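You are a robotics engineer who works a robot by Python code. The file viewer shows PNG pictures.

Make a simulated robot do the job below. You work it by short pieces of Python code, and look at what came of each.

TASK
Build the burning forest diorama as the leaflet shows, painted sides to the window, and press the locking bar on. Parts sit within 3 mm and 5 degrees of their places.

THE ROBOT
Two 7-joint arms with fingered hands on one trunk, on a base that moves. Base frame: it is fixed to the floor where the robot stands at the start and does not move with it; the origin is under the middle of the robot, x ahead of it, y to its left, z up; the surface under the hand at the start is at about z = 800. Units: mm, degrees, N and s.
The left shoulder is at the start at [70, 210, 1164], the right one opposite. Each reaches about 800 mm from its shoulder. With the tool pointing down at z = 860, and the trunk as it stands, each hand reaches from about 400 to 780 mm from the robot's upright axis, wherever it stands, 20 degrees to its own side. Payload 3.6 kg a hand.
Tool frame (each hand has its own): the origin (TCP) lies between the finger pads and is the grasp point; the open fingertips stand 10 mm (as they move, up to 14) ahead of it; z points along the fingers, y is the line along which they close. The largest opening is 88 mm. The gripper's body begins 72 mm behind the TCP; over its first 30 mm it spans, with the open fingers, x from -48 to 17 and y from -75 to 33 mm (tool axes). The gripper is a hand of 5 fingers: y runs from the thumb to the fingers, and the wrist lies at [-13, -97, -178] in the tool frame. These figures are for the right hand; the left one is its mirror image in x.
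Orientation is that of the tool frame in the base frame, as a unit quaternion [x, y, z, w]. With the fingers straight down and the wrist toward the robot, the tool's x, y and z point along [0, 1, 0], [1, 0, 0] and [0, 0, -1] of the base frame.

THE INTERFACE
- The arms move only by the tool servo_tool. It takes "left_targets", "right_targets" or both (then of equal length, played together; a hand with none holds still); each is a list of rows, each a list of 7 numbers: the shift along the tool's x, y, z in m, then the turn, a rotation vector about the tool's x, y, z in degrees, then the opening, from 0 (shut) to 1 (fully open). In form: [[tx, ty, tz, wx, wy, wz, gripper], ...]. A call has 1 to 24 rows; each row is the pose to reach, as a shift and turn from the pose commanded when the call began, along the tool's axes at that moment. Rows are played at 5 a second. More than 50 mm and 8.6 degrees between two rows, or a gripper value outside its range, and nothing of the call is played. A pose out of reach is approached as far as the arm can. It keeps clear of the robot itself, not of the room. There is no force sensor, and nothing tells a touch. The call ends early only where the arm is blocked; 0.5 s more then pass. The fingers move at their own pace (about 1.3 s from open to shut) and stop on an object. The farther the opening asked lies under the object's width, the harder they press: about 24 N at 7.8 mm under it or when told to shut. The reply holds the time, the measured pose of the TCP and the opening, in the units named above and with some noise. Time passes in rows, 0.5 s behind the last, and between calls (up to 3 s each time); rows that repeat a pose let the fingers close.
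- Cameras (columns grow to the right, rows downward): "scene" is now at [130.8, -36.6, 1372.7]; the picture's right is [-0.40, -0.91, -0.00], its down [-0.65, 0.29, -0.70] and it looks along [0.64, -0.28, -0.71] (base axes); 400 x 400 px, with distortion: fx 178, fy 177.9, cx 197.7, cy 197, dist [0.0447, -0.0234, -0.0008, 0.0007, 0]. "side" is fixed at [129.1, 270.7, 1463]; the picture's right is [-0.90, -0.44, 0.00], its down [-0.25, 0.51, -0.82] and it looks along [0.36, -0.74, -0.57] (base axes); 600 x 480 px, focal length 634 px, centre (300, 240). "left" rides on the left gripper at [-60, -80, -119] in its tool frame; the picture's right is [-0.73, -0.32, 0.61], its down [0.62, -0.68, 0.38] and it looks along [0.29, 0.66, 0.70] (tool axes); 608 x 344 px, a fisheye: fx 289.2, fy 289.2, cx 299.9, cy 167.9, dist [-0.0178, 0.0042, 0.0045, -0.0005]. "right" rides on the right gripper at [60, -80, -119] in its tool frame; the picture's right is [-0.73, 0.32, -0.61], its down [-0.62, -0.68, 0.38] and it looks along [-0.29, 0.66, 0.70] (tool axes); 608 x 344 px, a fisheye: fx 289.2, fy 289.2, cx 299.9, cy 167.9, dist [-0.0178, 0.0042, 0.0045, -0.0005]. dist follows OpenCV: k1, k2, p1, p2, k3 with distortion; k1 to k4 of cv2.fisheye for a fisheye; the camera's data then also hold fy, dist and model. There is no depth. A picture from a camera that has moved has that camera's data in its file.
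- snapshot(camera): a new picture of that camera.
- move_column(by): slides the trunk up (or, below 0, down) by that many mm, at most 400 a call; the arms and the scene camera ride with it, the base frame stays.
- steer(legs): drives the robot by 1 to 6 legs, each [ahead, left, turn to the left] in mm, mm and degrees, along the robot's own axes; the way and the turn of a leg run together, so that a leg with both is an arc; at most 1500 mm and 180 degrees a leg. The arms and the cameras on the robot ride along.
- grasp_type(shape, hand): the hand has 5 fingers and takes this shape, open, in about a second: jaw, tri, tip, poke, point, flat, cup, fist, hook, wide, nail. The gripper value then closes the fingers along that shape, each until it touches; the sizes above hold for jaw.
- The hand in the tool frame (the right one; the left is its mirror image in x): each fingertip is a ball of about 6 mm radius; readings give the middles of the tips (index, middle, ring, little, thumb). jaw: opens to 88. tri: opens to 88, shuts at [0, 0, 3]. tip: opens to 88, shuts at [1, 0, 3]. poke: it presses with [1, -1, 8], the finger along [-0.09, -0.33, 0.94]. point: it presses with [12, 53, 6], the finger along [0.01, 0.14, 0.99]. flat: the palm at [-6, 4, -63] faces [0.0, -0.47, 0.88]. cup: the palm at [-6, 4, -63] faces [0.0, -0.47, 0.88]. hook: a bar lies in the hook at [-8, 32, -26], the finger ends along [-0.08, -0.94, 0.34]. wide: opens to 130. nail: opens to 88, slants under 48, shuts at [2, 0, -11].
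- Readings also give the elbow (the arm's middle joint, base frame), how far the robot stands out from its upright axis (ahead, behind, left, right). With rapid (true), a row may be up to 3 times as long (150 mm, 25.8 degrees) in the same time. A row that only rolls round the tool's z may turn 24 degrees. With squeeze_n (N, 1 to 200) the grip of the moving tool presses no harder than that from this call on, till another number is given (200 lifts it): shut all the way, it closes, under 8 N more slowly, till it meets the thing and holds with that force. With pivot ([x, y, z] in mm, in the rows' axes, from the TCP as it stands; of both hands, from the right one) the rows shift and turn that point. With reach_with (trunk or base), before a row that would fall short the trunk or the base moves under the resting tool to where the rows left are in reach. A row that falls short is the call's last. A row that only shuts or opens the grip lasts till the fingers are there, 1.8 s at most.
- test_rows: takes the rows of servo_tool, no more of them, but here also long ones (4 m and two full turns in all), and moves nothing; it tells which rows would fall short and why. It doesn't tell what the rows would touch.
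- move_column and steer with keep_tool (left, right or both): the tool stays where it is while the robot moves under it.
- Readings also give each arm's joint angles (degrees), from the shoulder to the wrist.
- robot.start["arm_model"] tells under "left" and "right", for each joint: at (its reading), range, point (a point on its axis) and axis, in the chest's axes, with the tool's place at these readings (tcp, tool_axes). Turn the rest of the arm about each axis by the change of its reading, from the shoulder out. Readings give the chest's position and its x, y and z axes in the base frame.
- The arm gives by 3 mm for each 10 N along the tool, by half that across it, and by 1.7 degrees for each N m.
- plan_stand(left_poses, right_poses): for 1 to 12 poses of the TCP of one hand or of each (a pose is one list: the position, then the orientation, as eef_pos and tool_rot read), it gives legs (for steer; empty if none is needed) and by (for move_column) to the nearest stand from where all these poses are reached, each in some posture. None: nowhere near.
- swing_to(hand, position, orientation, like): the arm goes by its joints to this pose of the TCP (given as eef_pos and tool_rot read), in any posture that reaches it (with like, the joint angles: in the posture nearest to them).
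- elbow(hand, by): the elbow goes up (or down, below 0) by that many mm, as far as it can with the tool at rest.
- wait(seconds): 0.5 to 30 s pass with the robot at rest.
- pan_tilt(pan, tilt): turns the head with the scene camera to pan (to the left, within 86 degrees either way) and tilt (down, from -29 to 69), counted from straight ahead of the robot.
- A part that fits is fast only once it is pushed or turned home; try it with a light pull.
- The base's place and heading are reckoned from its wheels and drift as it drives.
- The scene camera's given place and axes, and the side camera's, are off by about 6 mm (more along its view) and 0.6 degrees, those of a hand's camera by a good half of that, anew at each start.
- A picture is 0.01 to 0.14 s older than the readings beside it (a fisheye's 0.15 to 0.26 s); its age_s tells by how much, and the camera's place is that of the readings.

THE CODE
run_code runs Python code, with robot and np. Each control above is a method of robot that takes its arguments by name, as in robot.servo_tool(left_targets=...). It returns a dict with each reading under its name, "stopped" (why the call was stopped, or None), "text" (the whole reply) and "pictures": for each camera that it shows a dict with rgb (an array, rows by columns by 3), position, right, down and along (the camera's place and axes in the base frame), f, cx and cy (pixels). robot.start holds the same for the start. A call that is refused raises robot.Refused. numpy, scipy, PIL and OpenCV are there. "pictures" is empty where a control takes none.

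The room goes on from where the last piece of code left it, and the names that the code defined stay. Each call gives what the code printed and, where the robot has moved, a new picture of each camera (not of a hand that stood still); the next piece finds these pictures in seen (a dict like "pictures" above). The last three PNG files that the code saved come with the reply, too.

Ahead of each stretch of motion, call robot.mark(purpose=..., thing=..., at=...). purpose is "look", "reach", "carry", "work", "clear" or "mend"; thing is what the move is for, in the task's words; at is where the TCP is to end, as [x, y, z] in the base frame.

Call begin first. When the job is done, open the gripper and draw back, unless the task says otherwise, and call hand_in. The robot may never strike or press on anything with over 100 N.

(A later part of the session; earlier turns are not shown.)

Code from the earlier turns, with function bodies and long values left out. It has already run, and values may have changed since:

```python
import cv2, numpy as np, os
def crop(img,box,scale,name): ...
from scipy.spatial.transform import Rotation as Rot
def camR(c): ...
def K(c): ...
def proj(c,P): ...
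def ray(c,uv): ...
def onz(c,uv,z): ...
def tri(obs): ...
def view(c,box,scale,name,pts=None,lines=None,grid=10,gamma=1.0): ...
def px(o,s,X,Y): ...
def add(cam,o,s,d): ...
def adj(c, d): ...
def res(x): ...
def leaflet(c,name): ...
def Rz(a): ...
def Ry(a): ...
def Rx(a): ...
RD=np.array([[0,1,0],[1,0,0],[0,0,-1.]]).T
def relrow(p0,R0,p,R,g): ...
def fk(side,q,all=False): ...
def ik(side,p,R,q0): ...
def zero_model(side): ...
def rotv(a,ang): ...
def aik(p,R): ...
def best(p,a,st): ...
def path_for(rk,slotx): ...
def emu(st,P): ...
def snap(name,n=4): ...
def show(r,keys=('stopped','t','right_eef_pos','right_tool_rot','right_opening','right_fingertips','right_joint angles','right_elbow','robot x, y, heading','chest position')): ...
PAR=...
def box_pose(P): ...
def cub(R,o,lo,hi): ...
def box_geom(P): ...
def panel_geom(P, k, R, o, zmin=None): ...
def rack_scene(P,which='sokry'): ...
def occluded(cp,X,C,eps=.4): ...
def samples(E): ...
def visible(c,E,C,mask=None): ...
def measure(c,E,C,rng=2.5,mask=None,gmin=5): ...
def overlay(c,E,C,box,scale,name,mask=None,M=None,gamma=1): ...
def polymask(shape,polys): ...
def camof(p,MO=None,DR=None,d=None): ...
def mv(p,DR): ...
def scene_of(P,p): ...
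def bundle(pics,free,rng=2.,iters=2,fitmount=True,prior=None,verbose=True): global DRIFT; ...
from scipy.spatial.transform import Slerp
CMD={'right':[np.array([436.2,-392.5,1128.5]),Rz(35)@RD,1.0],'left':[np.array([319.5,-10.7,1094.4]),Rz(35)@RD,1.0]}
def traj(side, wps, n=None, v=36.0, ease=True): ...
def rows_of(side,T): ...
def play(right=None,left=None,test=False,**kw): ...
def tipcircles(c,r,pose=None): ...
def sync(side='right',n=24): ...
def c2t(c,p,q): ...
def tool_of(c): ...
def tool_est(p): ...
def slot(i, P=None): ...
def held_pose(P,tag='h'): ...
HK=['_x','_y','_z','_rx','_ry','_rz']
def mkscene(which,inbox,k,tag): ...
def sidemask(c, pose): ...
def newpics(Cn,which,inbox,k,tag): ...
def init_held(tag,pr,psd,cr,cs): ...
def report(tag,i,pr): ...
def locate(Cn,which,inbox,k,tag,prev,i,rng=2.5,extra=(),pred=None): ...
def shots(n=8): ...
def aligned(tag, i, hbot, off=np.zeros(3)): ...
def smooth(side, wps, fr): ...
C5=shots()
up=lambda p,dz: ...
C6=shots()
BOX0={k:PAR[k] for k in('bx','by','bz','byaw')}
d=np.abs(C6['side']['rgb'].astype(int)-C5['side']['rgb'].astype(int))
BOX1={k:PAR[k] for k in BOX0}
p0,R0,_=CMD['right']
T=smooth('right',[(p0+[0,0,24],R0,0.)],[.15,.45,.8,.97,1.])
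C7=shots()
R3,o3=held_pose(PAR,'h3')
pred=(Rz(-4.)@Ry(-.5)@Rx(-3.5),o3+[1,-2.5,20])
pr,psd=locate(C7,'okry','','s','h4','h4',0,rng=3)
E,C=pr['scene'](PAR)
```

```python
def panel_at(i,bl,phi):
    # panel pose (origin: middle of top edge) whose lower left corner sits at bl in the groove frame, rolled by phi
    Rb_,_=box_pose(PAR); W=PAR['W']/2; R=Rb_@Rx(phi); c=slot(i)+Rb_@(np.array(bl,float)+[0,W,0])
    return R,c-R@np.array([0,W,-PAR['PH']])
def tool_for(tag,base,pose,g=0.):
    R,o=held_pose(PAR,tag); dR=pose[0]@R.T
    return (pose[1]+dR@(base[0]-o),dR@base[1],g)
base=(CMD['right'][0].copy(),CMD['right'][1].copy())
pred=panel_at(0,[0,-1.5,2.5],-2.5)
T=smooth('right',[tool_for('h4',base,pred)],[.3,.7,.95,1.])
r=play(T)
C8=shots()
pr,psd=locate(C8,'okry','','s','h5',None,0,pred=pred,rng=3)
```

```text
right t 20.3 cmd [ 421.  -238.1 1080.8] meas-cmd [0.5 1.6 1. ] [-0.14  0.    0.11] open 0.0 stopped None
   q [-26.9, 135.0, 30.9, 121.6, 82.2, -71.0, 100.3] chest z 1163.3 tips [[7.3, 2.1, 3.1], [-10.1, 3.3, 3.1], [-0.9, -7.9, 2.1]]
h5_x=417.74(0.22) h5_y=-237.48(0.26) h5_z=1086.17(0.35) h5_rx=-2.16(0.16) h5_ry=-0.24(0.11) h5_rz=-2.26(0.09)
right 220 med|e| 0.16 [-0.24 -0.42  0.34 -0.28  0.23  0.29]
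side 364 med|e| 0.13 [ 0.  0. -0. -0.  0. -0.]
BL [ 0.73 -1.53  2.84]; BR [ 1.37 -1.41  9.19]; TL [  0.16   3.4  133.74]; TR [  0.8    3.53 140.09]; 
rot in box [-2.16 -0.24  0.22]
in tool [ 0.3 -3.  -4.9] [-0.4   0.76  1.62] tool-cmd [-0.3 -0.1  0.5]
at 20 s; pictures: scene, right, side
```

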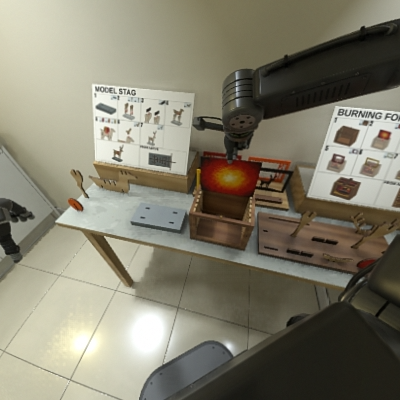

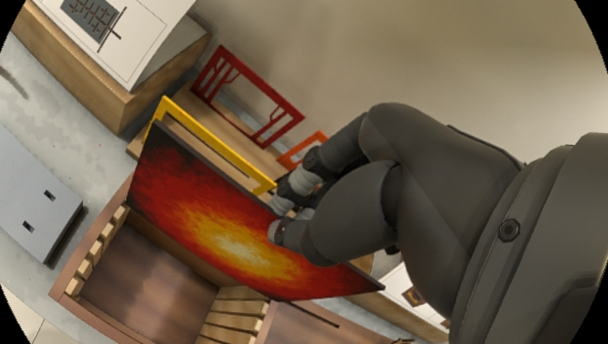

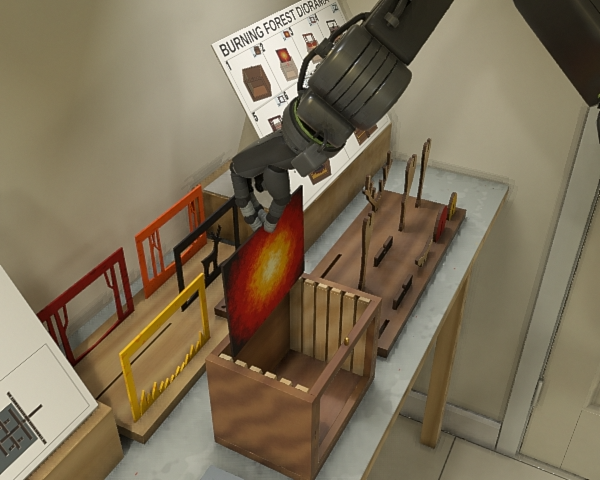

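```python
robot.mark(purpose='carry',thing='fire backdrop panel',at=[420,-240,946])
base=(CMD['right'][0].copy(),CMD['right'][1].copy())
ENTRY=[([0,-1.6,1.5],-2.8),([0,-1.6,-1.5],-2.8),([0,-1.0,-4],-2.8),([0,1.0,-5],-2.8),([0,2.2,-6],-2.8),([0,2.2,-8],-2.5),([0,2.,-11],-1.9),([0,1.2,-15],-1.),([0,.3,-19],-.2),([0,0,-20],0)]
T=[tool_for('h5',base,panel_at(0,b,f)) for b,f in ENTRY]
r=play(T)
C9=shots(); pred=panel_at(0,*ENTRY[-1])
def mkscene(which,inbox,k,tag):
    def sc(P):
        E,C=rack_scene(P,which); Rb_,ob=box_pose(P)
        for i,kk in enumerate(inbox):
            e,c=panel_geom(P,kk,Rb_,slot(i,P)+[0,0,P['seat']]); C+=c
        for s_ in(1,-1):
            for i in range(6):
                xc=(i-2.5)*P['pitch']; hw=(P['pitch']-5)/2; y0,y1=sorted([s_*(P['A']-P['t']),s_*(P['A']-P['t']-P['rd'])])
                C.append(cub(Rb_,ob,[xc-hw,y0,-P['H']],[xc+hw,y1,0]))
        if k:
            e,c=panel_geom(P,k,*held_pose(P,tag)); E+=e; C+=c
        return E,C
    return sc
pr,psd=locate(C9,'okry','','s','h6',None,0,pred=pred,rng=3,extra=['bx','by','byaw'])
view(C9['right'],(60,100,400,344),4,'a.png'); view(C9['side'],(200,180,340,400),5,'b.png')
```

```text
right t 22.8 cmd [ 420.4 -241.4 1054.9] meas-cmd [-1.   1.   0.6] [ 0.13  0.1  -0.22] open 0.0 stopped None
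   q [-28.8, 133.0, 28.9, 123.9, 77.6, -68.4, 104.8] chest z 1163.3 tips [[7.3, 2.1, 3.1], [-10.1, 3.3, 3.1], [-0.8, -6.2, 2.4]]
h6_x=417.71(0.23) h6_y=-240.23(0.27) h6_z=1060.85(0.36) h6_rx=-0.31(0.18) h6_ry=0.12(0.13) h6_rz=-2.59(0.11) bx=379.34(0.08) by=-239.25(0.11) byaw=-2.52(0.05)
right 207 med|e| 0.17 [ 1.19  0.41 -1.21 -0.08  0.1  -0.05]
side 354 med|e| 0.13 [-0. -0.  0.  0. -0.  0.]
BL [  0.31   0.02 -19.84]; BR [  0.11   0.02 -18.94]; TL [  0.59   0.71 111.15]; TR [  0.39   0.72 112.05]; 
rot in box [-0.31  0.12 -0.07]
in tool [ 0.5 -2.8 -4.9] [-0.78  0.69  1.32] tool-cmd [0.1 0.5 1.1]
at 23 s; pictures: scene, right, side, a.png, b.png
```

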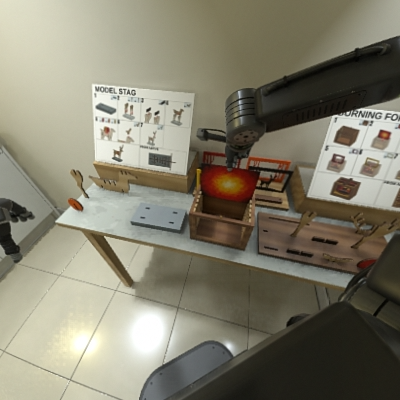

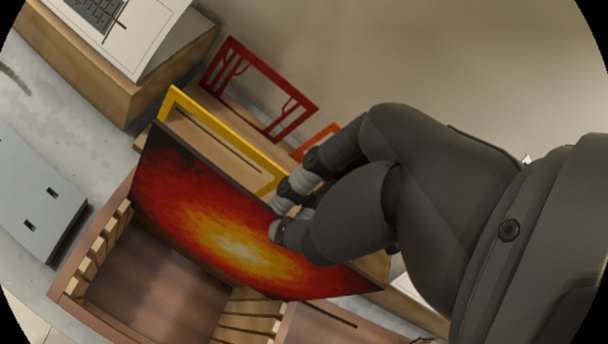

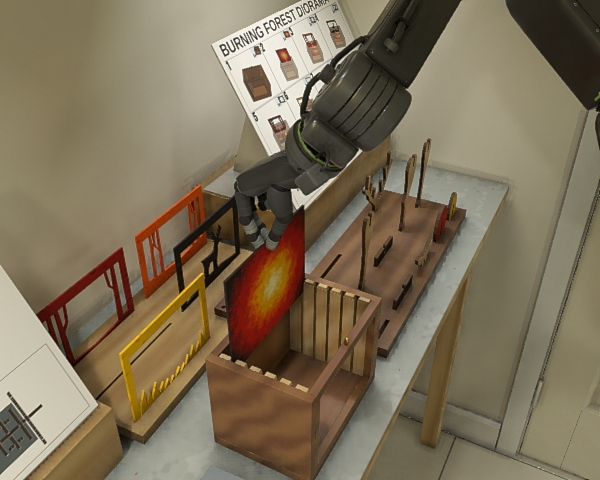

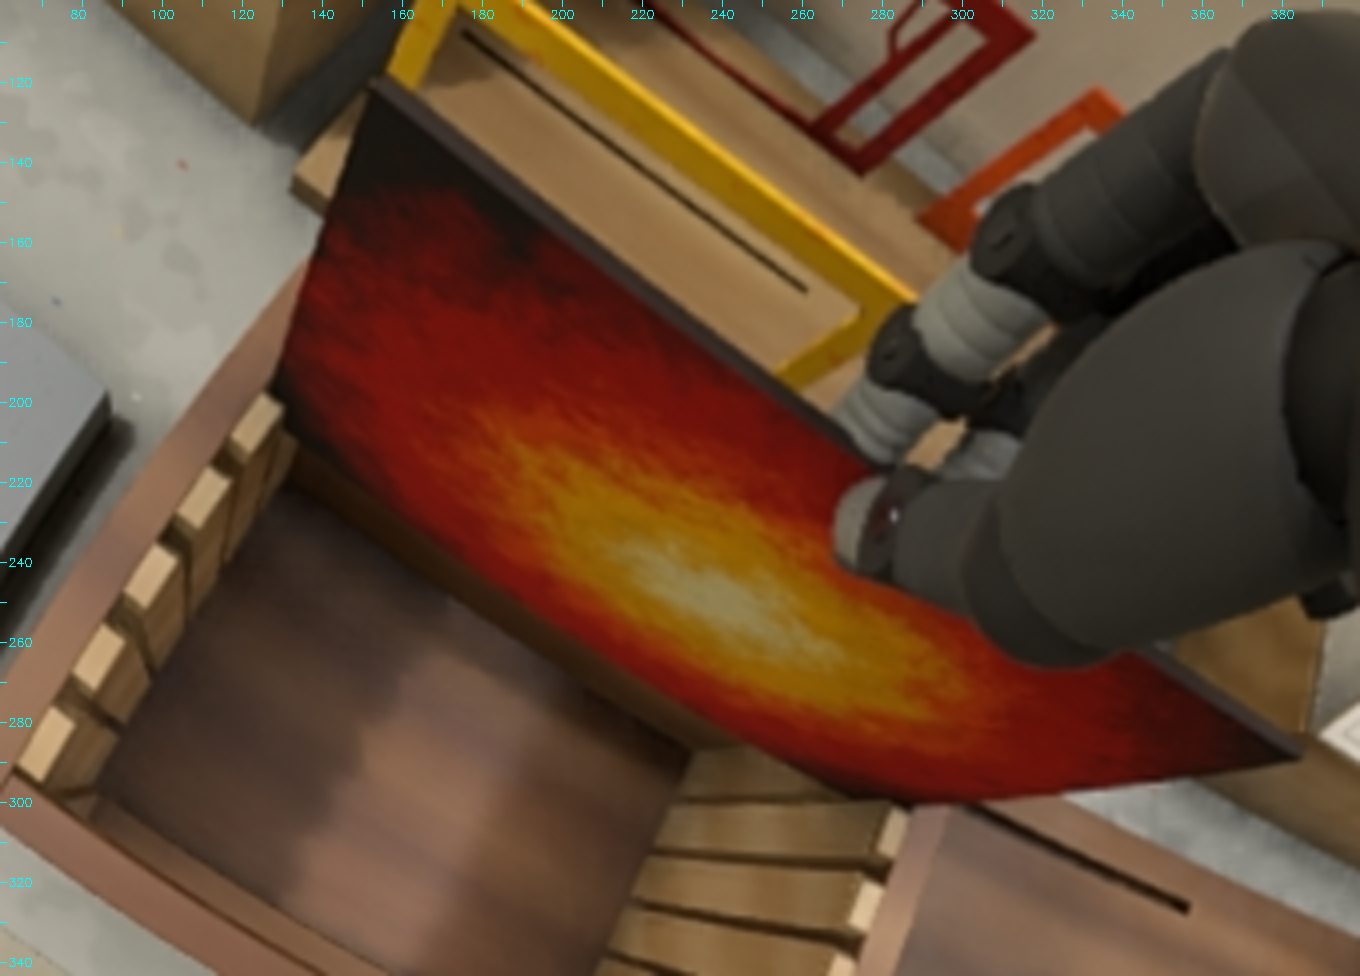

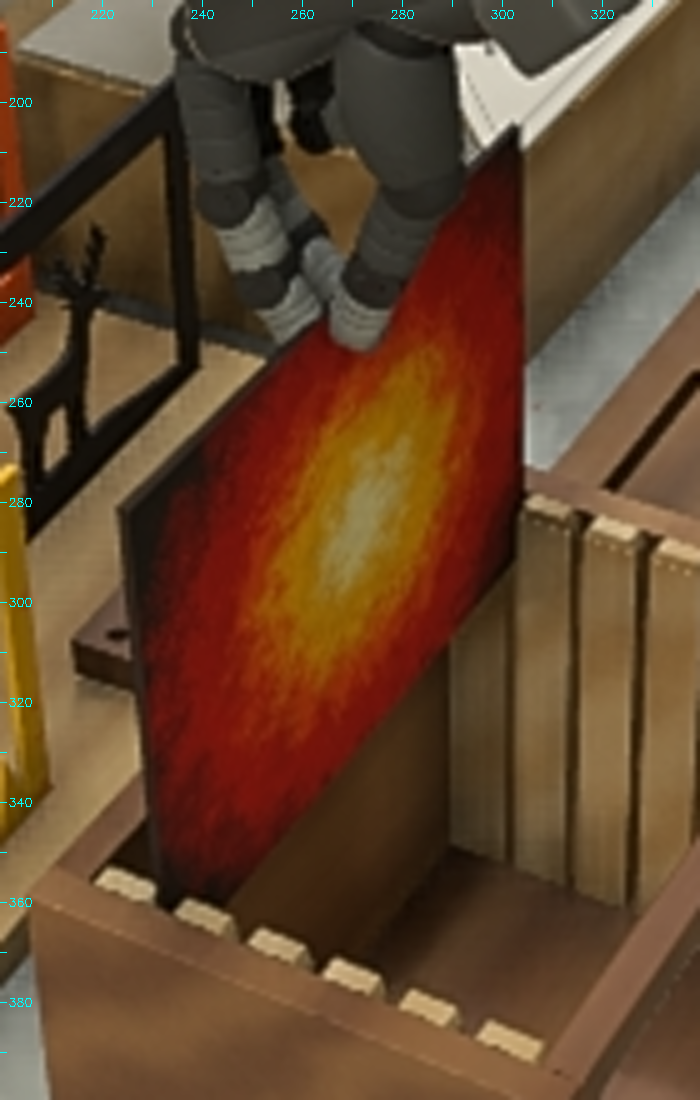

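```python
base=(CMD['right'][0].copy(),CMD['right'][1].copy())
pe=tool_for('h6',base,panel_at(0,[0,0,-125.5],0))
T=smooth('right',[pe],[.05,.14,.27,.42,.57,.71,.83,.92,.975,1.])
print(play(T,test=True))
r=play(T)
C10=shots()
pr,psd=locate(C10,'okry','','s','h7',None,0,pred=panel_at(0,[0,0,-125.5],0),rng=3,extra=['bx','by','byaw'])
view(C10['right'],(60,80,400,344),4,'a.png'); view(C10['side'],(200,230,340,400),7,'b.png')
```

```text
every row is in reach
right 
right t 25.1 cmd [ 419.9 -242.   948.7] meas-cmd [0.  0.8 0.8] [-0.25  0.16 -0.29] open 0.0 stopped None
   q [-44.8, 134.7, 25.7, 125.3, 59.5, -63.4, 121.1] chest z 1163.3 tips [[7.3, 2.1, 3.1], [-10.1, 3.3, 3.1], [-0.8, -6.2, 2.4]]
h7_x=418.19(0.41) h7_y=-240.84(0.37) h7_z=954.96(0.65) h7_rx=0.81(0.29) h7_ry=0.10(0.13) h7_rz=-1.95(0.20) bx=379.26(0.08) by=-239.28(0.12) byaw=-2.52(0.05)
right 194 med|e| 0.19 [ 2.18 -1.78 -2.05 -0.12  0.06 -0.  ]
side 329 med|e| 0.13 [ 0. -0. -0.  0.  0. -0.]
BL [-2.0000e-02  2.0000e+00 -1.2408e+02]; BR [   1.65    2.02 -126.47]; TL [0.24 0.14 6.91]; TR [1.91 0.17 4.52]; 
rot in box [0.81 0.11 0.57]
in tool [ 0.5 -1.9 -3.3] [0.34 0.7  1.98] tool-cmd [0.2 0.5 2.9]
at 25 s; pictures: scene, right, side, a.png, b.png
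```

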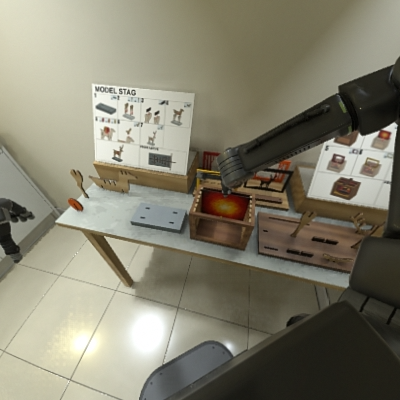

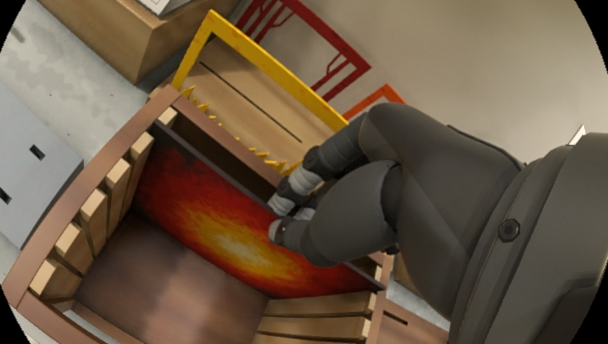

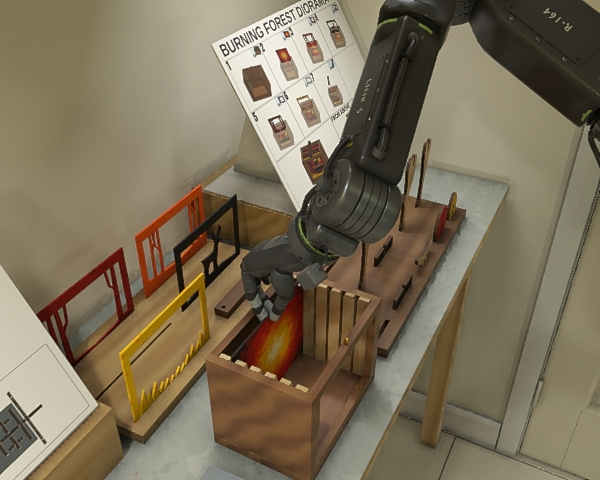

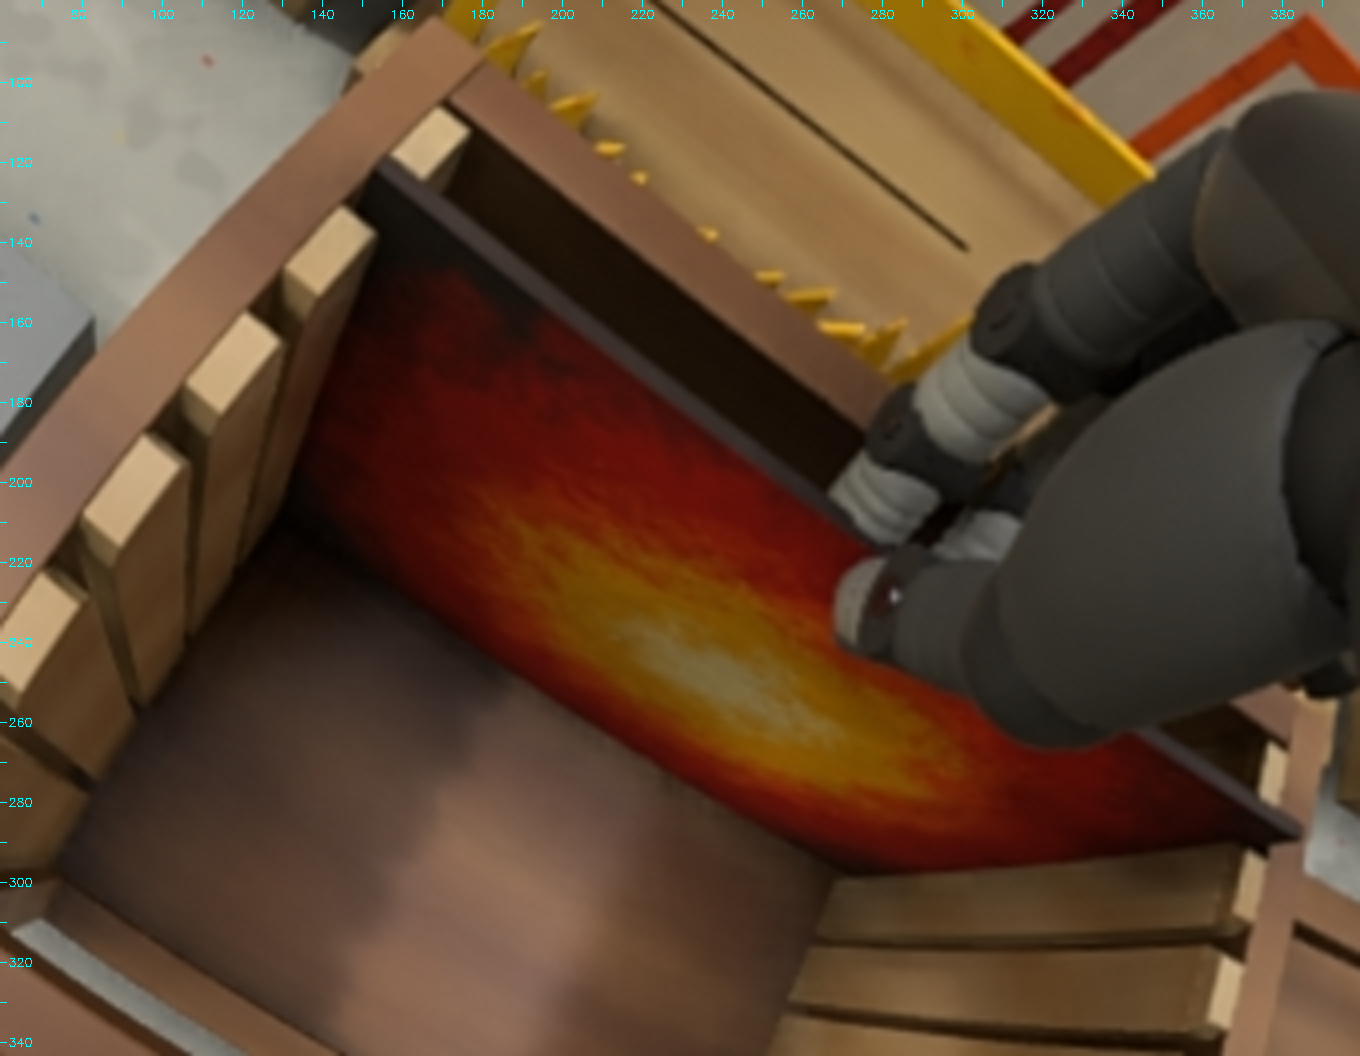

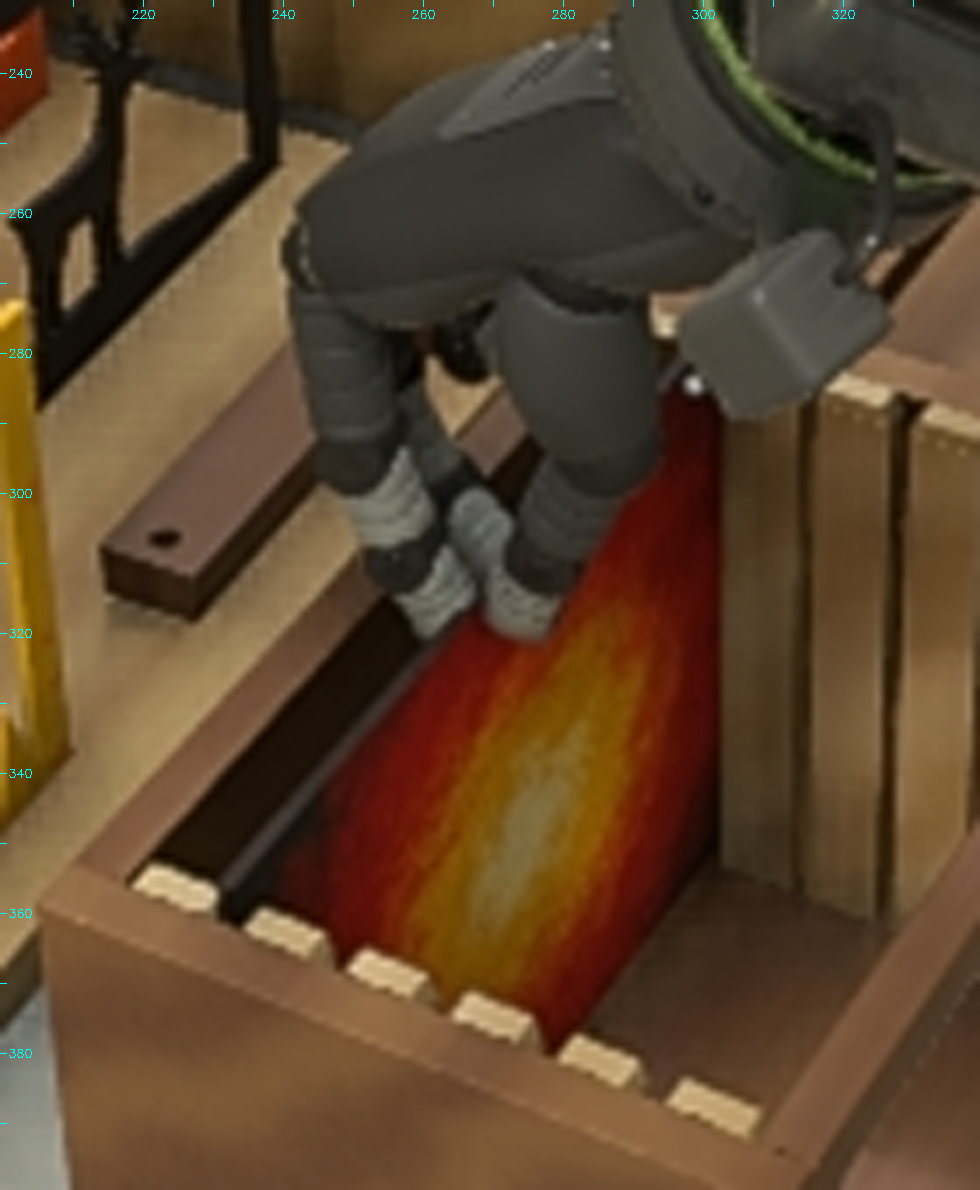

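```python
leaflet(C10['side'],'c.png')
def release(dx=-2.5,rise=26.):
    p0,R0,_=CMD['right']; ex=box_pose(PAR)[0][:,0]; p1_=p0+ex*dx+[0,0,.5]
    T=[(p1_,R0,.075),(p1_+[0,0,1],R0,.075),(p1_+[0,0,6],R0,.09),(p1_+[0,0,rise*.62],R0,.14),(p1_+[0,0,rise*.93],R0,.22),(p1_+[0,0,rise],R0,.25)]
    return T
robot.mark(purpose='clear',thing='fire backdrop panel',at=[float(a) for a in CMD['right'][0]+[-2.5,0,26]])
r=play(release())
C11=shots()
pr,psd=locate(C11,'okry','','s','h8',None,0,pred=panel_at(0,[0,0,-132],0),rng=4,extra=['bx','by','byaw'])
view(C11['right'],(60,80,400,344),4,'a.png'); view(C11['side'],(200,230,340,400),7,'b.png')
```

```text
right t 26.9 cmd [ 417.4 -241.9  975.2] meas-cmd [-0.3  0.5 -0.6] [-0.25  0.16 -0.29] open 23.2 stopped None
   q [-40.4, 134.2, 26.3, 126.2, 63.9, -64.5, 117.7] chest z 1163.3 tips [[6.6, 16.2, 3.3], [-7.8, 17.1, 3.2], [0.0, -17.5, 2.3]]
h8_x=417.19(1.05) h8_y=-236.30(2.93) h8_z=948.24(2.07) h8_rx=-0.48(0.63) h8_ry=-0.52(0.27) h8_rz=-2.70(0.40) bx=379.28(0.08) by=-239.27(0.11) byaw=-2.53(0.05)
right 212 med|e| 0.16 [ 0.5  -1.05 -0.03 -0.   -0.04 -0.03]
side 345 med|e| 0.12 [ 0. -0. -0.  0.  0. -0.]
BL [   1.31    3.55 -132.7 ]; BR [   0.81    3.56 -131.3 ]; TL [ 0.11  4.64 -1.71]; TR [-0.39  4.65 -0.31]; 
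rot in box [-0.48 -0.52 -0.17]
in tool [ 4.5 -0.5 27.7] [-0.97 -0.03  1.24] tool-cmd [-0.2  0.9  0.7]
at 27 s; pictures: scene, right, side, c.png, a.png, b.png
```

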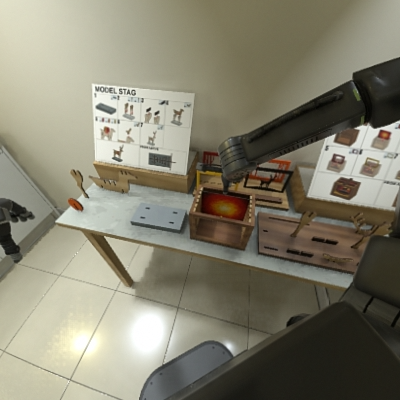

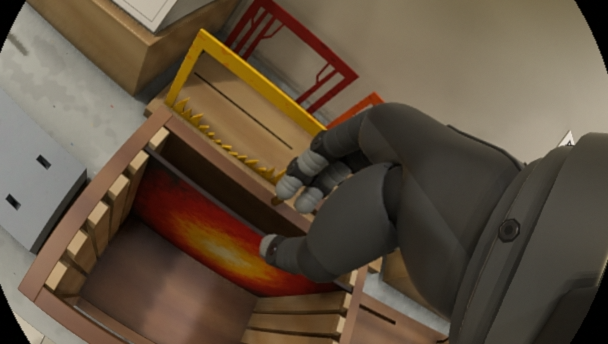

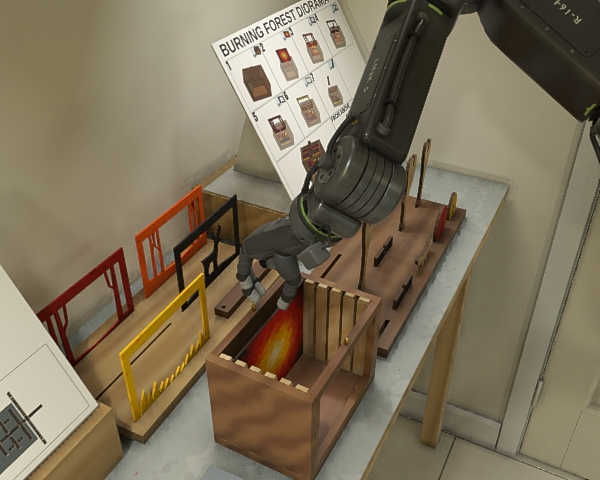

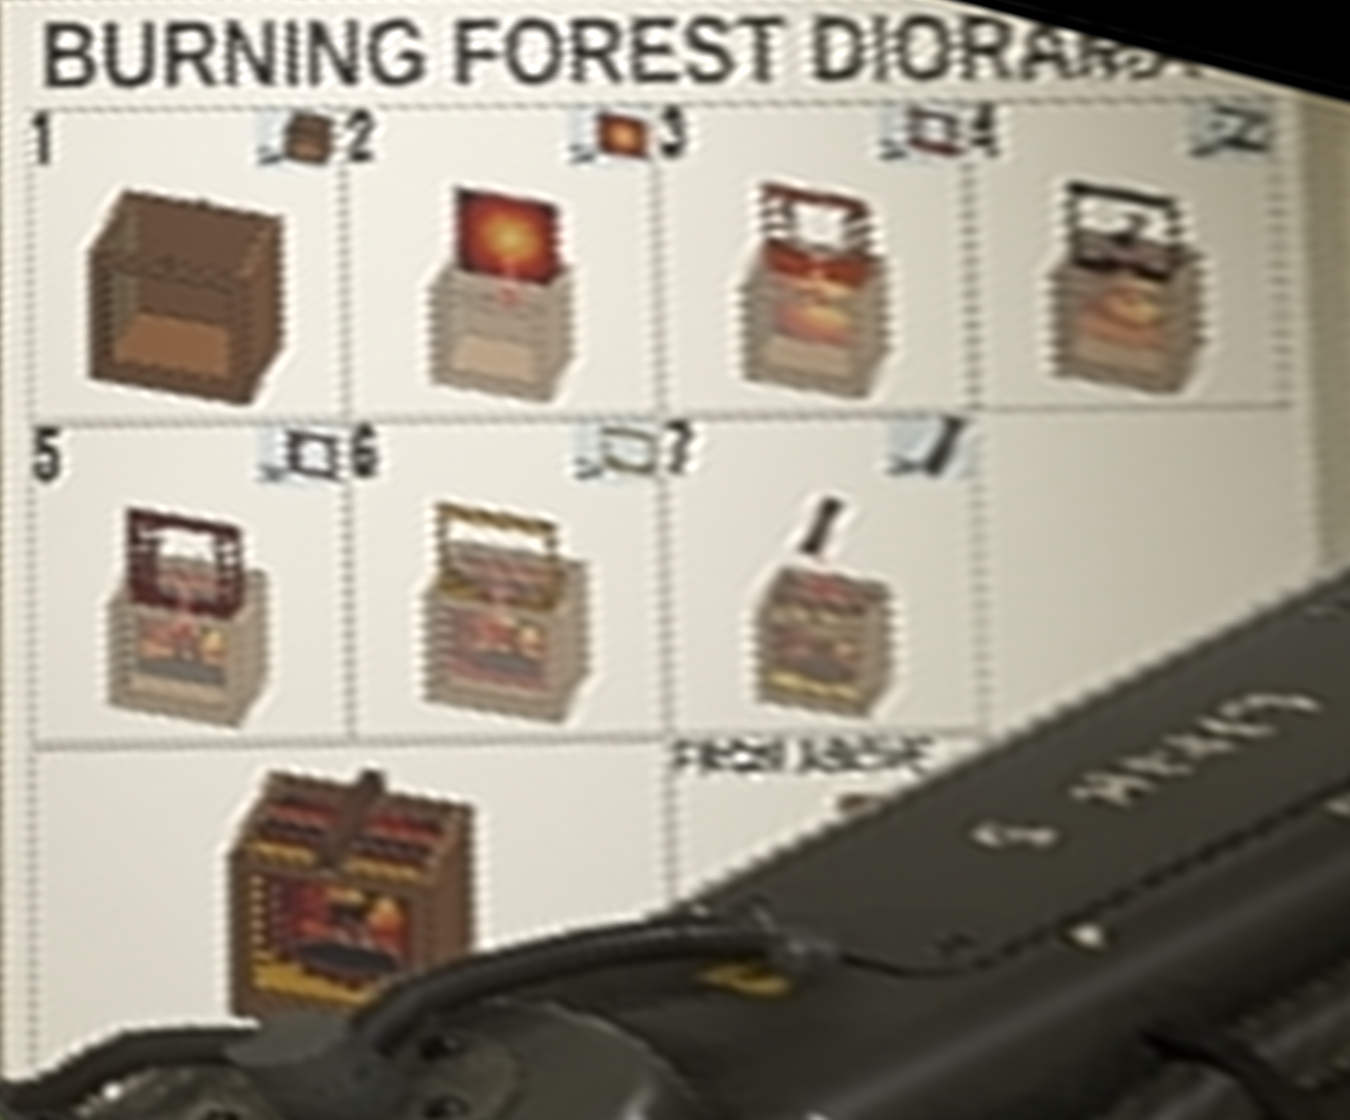

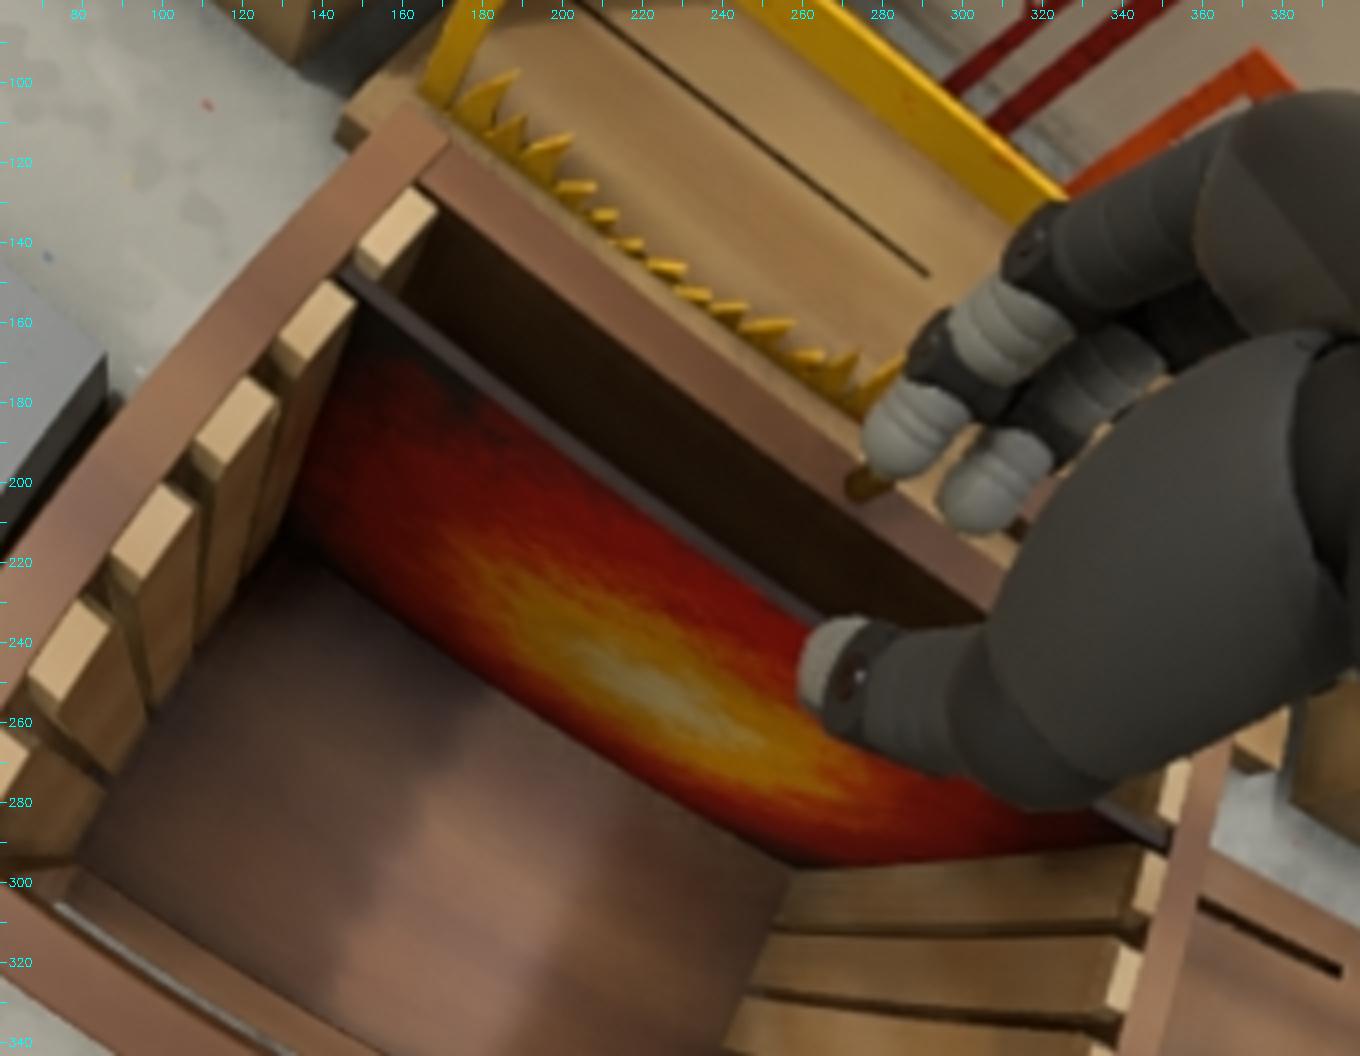

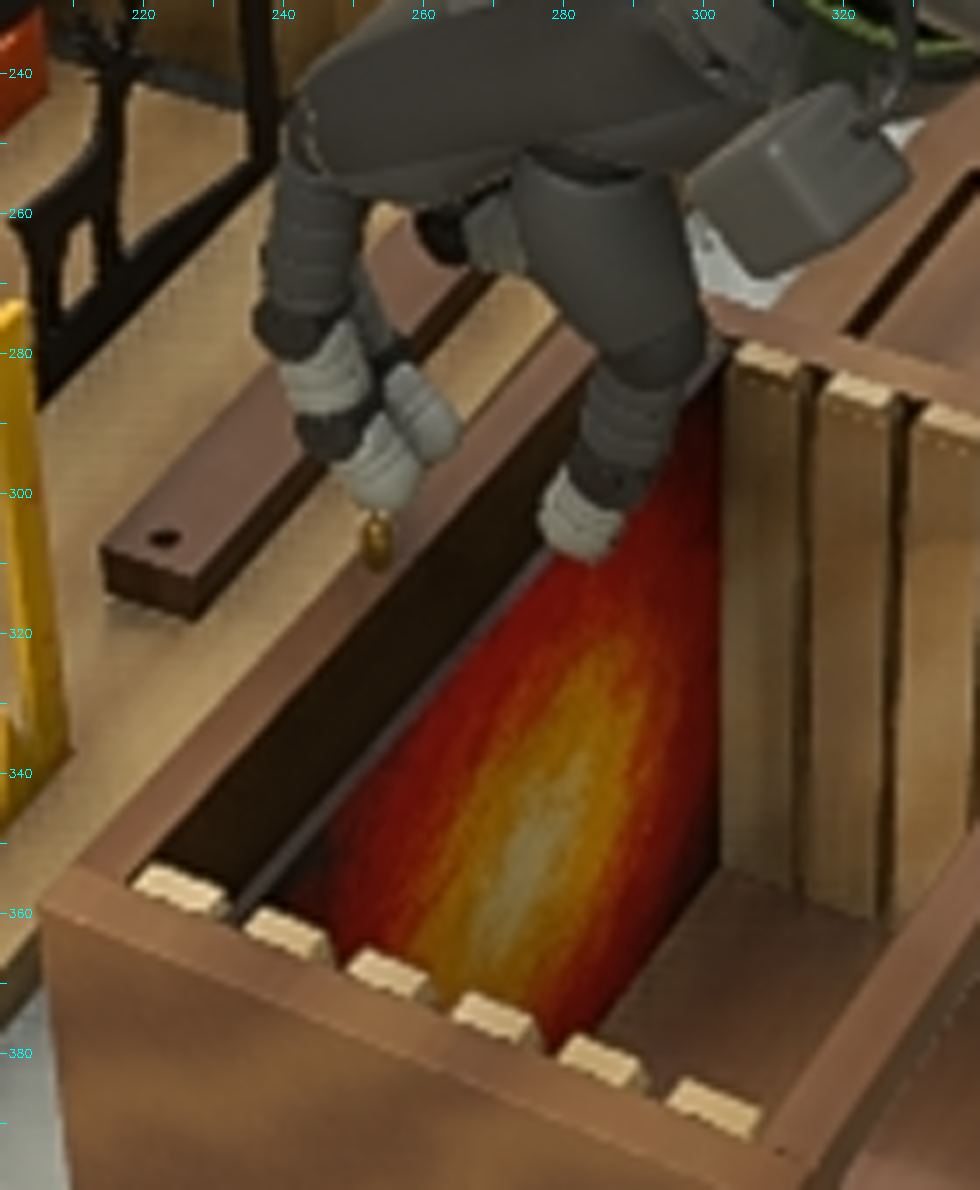

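```python
PAR['seat']=-1.
def reach_traj(k,dy=0.,zg=3.2):
    Rg=Rz(PAR[k+'yaw'])@RD; tg=np.array([PAR[k+'x']+1.5,PAR[k+'y']+dy,PAR['ptop']-zg]); p0=CMD['right'][0]
    d=tg-p0; u=d[:2]/np.linalg.norm(d[:2]); u=np.r_[u,0]
    a=p0+u*45; a[2]=995; b=tg-u*45; b[2]=995
    T=traj('right',[(a,CMD['right'][1],.25),(b,Rg,.25),(up(tg-u*4,32),Rg,.25),(up(tg,15),Rg,.22),(tg,Rg,.2)],v=38)
    return T+[(tg,Rg,.2),(tg,Rg,0.)],tg,Rg
T,tg,Rg=reach_traj('o'); print(np.round([t[0] for t in T]))
tt=play(T,test=True); print(tt)
if 'every row' in tt:
    robot.mark(purpose='reach',thing='orange tree panel',at=[float(a) for a in tg])
    r=play(T,squeeze_n=15)
    C12=shots()
    view(C12['right'],(60,40,440,344),3,'a.png'); view(C12['side'],(100,130,280,330),5,'b.png')
```

```text
[[ 423. -245.  979.]
 [ 437. -254.  988.]
 [ 461. -268.  995.]
 [ 489. -286.  995.]
 [ 519. -304.  995.]
 [ 549. -323.  995.]
 [ 579. -341.  995.]
 [ 608. -359.  995.]
 [ 636. -376.  995.]
 [ 664. -393.  984.]
 [ 678. -401.  961.]
 [ 679. -402.  943.]
 [ 679. -402.  936.]
 [ 679. -402.  936.]
 [ 679. -402.  936.]]
every row is in reach
right 
right t 31.5 cmd [ 679.5 -402.2  936.3] meas-cmd [0.5 1.4 0.6] [ 0.08 -0.08 -0.06] open 0.4 stopped None
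   q [-64.9, 125.4, 29.5, 59.7, 98.1, -34.2, 43.3] chest z 1164.1 tips [[7.0, 4.8, 3.4], [-7.0, 4.2, 3.0], [-0.4, -6.8, 1.4]]
at 32 s; pictures: scene, right, side, a.png, b.png
```

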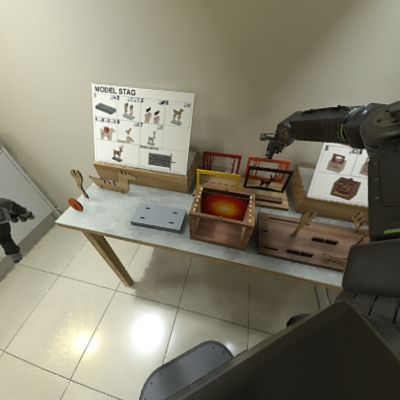

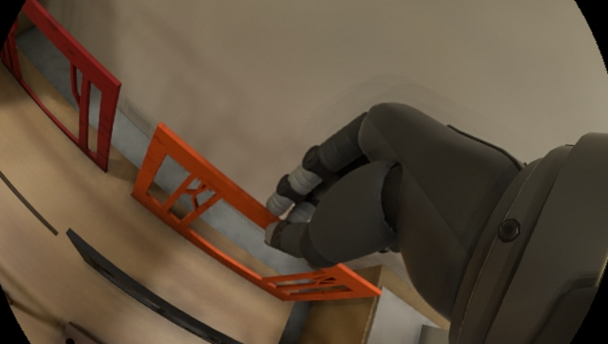

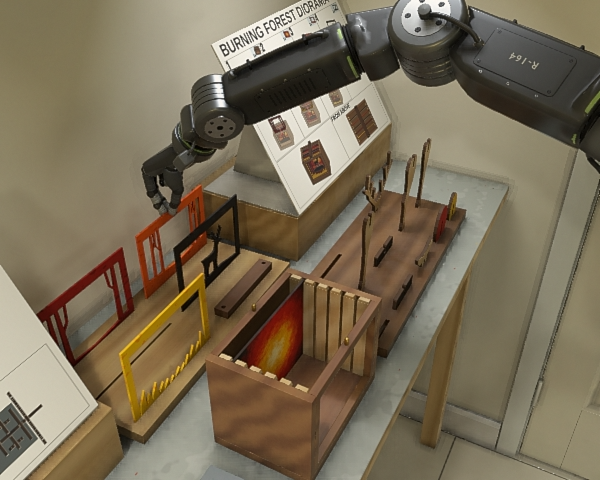

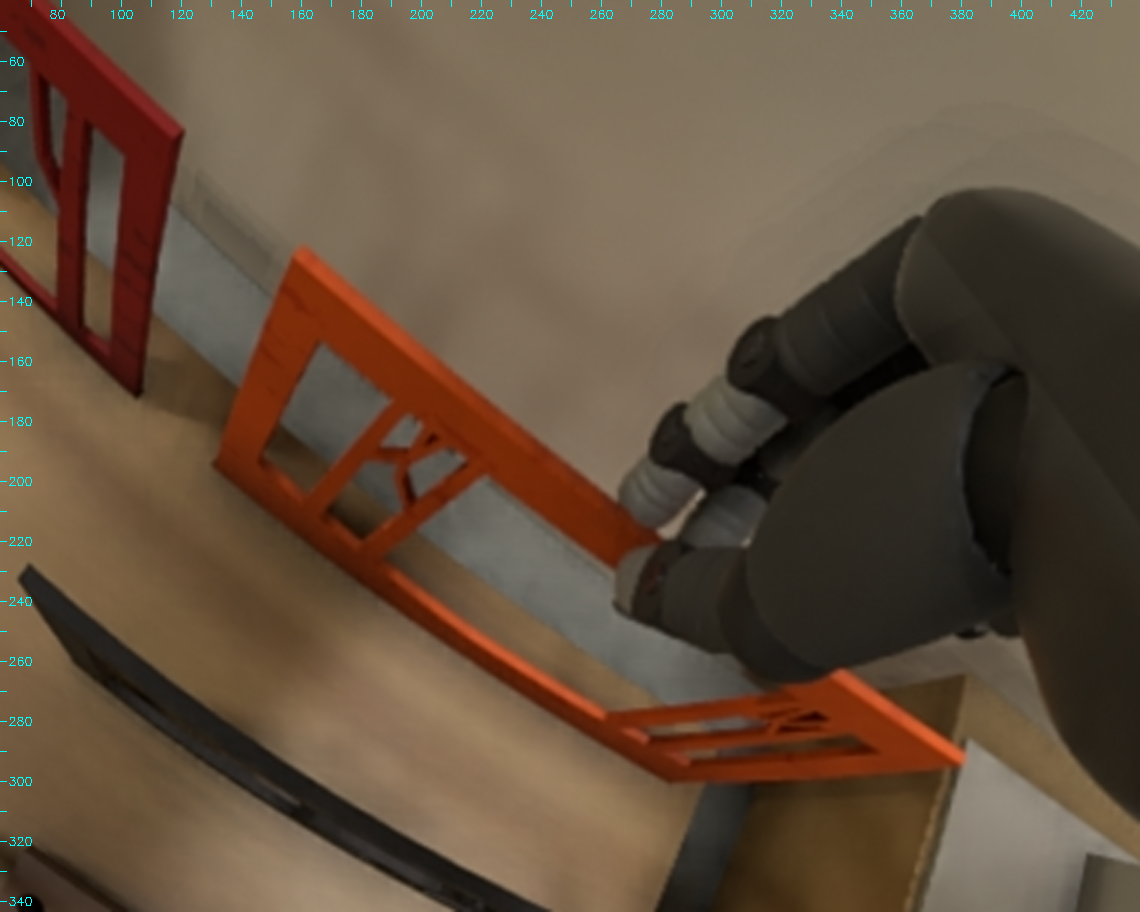

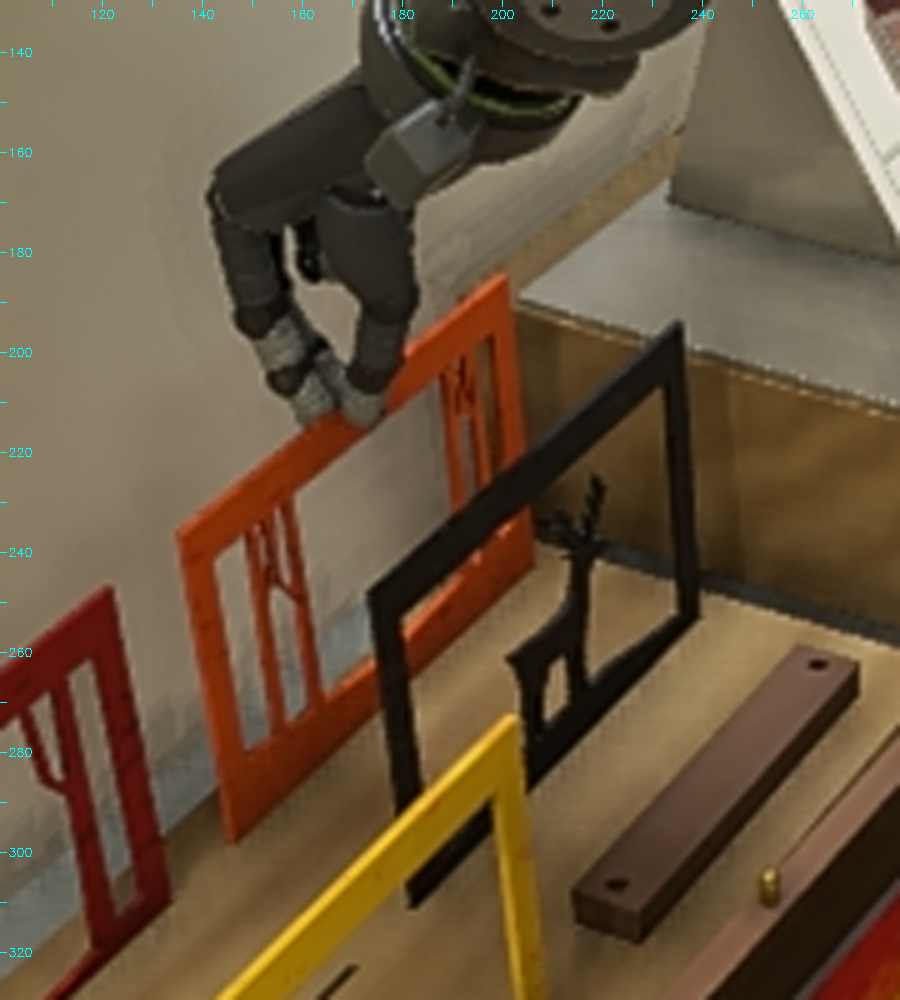

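```python
def nominal_tool(pose,inh=(0,-2.5,-3.5),rot=(0,0,0)):
    R,o=pose; Rt=R@Rot.from_rotvec(np.radians(rot)).as_matrix().T@RD
    return o-Rt@np.array(inh,float),Rt
def settle(T,fr=(.55,.9,1.)):
    a,b=T[-2],T[-1]; S_=Slerp([0,1],Rot.from_matrix([a[1],b[1]]))
    return T[:-1]+[(a[0]+(b[0]-a[0])*f,S_(f).as_matrix(),b[2]) for f in fr]
def carry_traj(i,mid,hb=11.,inh=(0,-2.5,-3.5),rot=(0,0,0),v=34):
    pe,Re_=nominal_tool(panel_at(i,[0,-1.5,hb],-2.8),inh,rot); R0=CMD['right'][1]
    w=[(p,R0,0.) for p in mid]+[(np.array([470,pe[1]+(mid[-1][1]-pe[1])*.18,1104]),Re_,0.),(np.array([pe[0]+18,pe[1],1102]),Re_,0.),(pe,Re_,0.)]
    return settle(traj('right',w,v=v),(.7,1.)),pe
p0=CMD['right'][0]
T,pe=carry_traj(1,[up(p0,28),p0+[-8,2,105],np.array([625,-385,1090.])],v=36)
print(len(T),np.round([t[0] for t in T]))
tt=play(T,test=True); print(tt)
def look(which,inbox,k,tag,i,inh=(0,-2.5,-3.5),rot=(0,0,2.),rng=7):
    global Cn,pr,psd
    Cn=shots(); Rt=CMD['right'][1]; R=Rt@RD.T@Rot.from_rotvec(np.radians(rot)).as_matrix()
    pr,psd=newpics(Cn,which,inbox,k,tag); e=Rot.from_matrix(R).as_euler('ZYX',degrees=True); PAR.update(zip([tag+q for q in HK],[*(CMD['right'][0]+Rt@np.array(inh)+[0,0,.7]),e[2],e[1],e[0]]))
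    F=[tag+q for q in HK]
    if rng>3: bundle([pr,psd],F,rng,2,fitmount=False,verbose=False)
    pr,psd=locate(Cn,which,inbox,k,tag,tag,i,rng=3)
    E,C=pr['scene'](PAR); overlay(camof(pr),E,C,(40,100,400,344),3,'a.png',pr['mask']); overlay(camof(psd),E,C,(190,150,400,420),4,'b.png',psd['mask'])
if 'every row' in tt:
    robot.mark(purpose='carry',thing='orange tree panel',at=[float(pe[0]),float(pe[1]),950])
    r=play(T)
    look('kry','s','o','o1',1)
```

```text
18 [[ 679. -402.  942.]
 [ 679. -402.  956.]
 [ 679. -402.  979.]
 [ 676. -401. 1012.]
 [ 671. -400. 1043.]
 [ 651. -394. 1073.]
 [ 624. -385. 1090.]
 [ 600. -370. 1095.]
 [ 574. -350. 1098.]
 [ 548. -327. 1101.]
 [ 521. -302. 1103.]
 [ 493. -279. 1104.]
 [ 465. -259. 1104.]
 [ 438. -241. 1103.]
 [ 418. -235. 1102.]
 [ 406. -235. 1095.]
 [ 402. -235. 1093.]
 [ 401. -235. 1092.]]
every row is in reach
right 
right t 35.9 cmd [ 400.9 -235.4 1091.7] meas-cmd [0.9 2.  0.2] [-0.04  0.02  0.1 ] open 0.2 stopped None
   q [-22.0, 140.2, 27.5, 123.0, 88.3, -67.8, 99.6] chest z 1165.4 tips [[8.1, 5.3, 3.4], [-9.5, 3.3, 2.6], [-0.7, -5.9, 2.8]]
o1_x=399.08(0.32) o1_y=-231.69(0.36) o1_z=1100.87(0.63) o1_rx=-7.43(0.30) o1_ry=-0.23(0.21) o1_rz=-0.70(0.14)
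right 227 med|e| 0.15 [ 0.63 -0.04  0.64 -0.    0.08 -0.04]
side 334 med|e| 0.12 [ 0.  0. -0. -0.  0. -0.]
BL [-1.07 -9.21 10.83]; BR [ 4.2  -7.71 32.62]; TL [ -2.13   7.7  140.73]; TR [  3.14   9.2  162.52]; 
rot in box [-7.42 -0.35  1.82]
in tool [ 2.5 -2.6 -8.4] [-4.49 -0.43  1.88] tool-cmd [0.7 0.7 0.9]
at 36 s; pictures: scene, right, side, a.png, b.png
```

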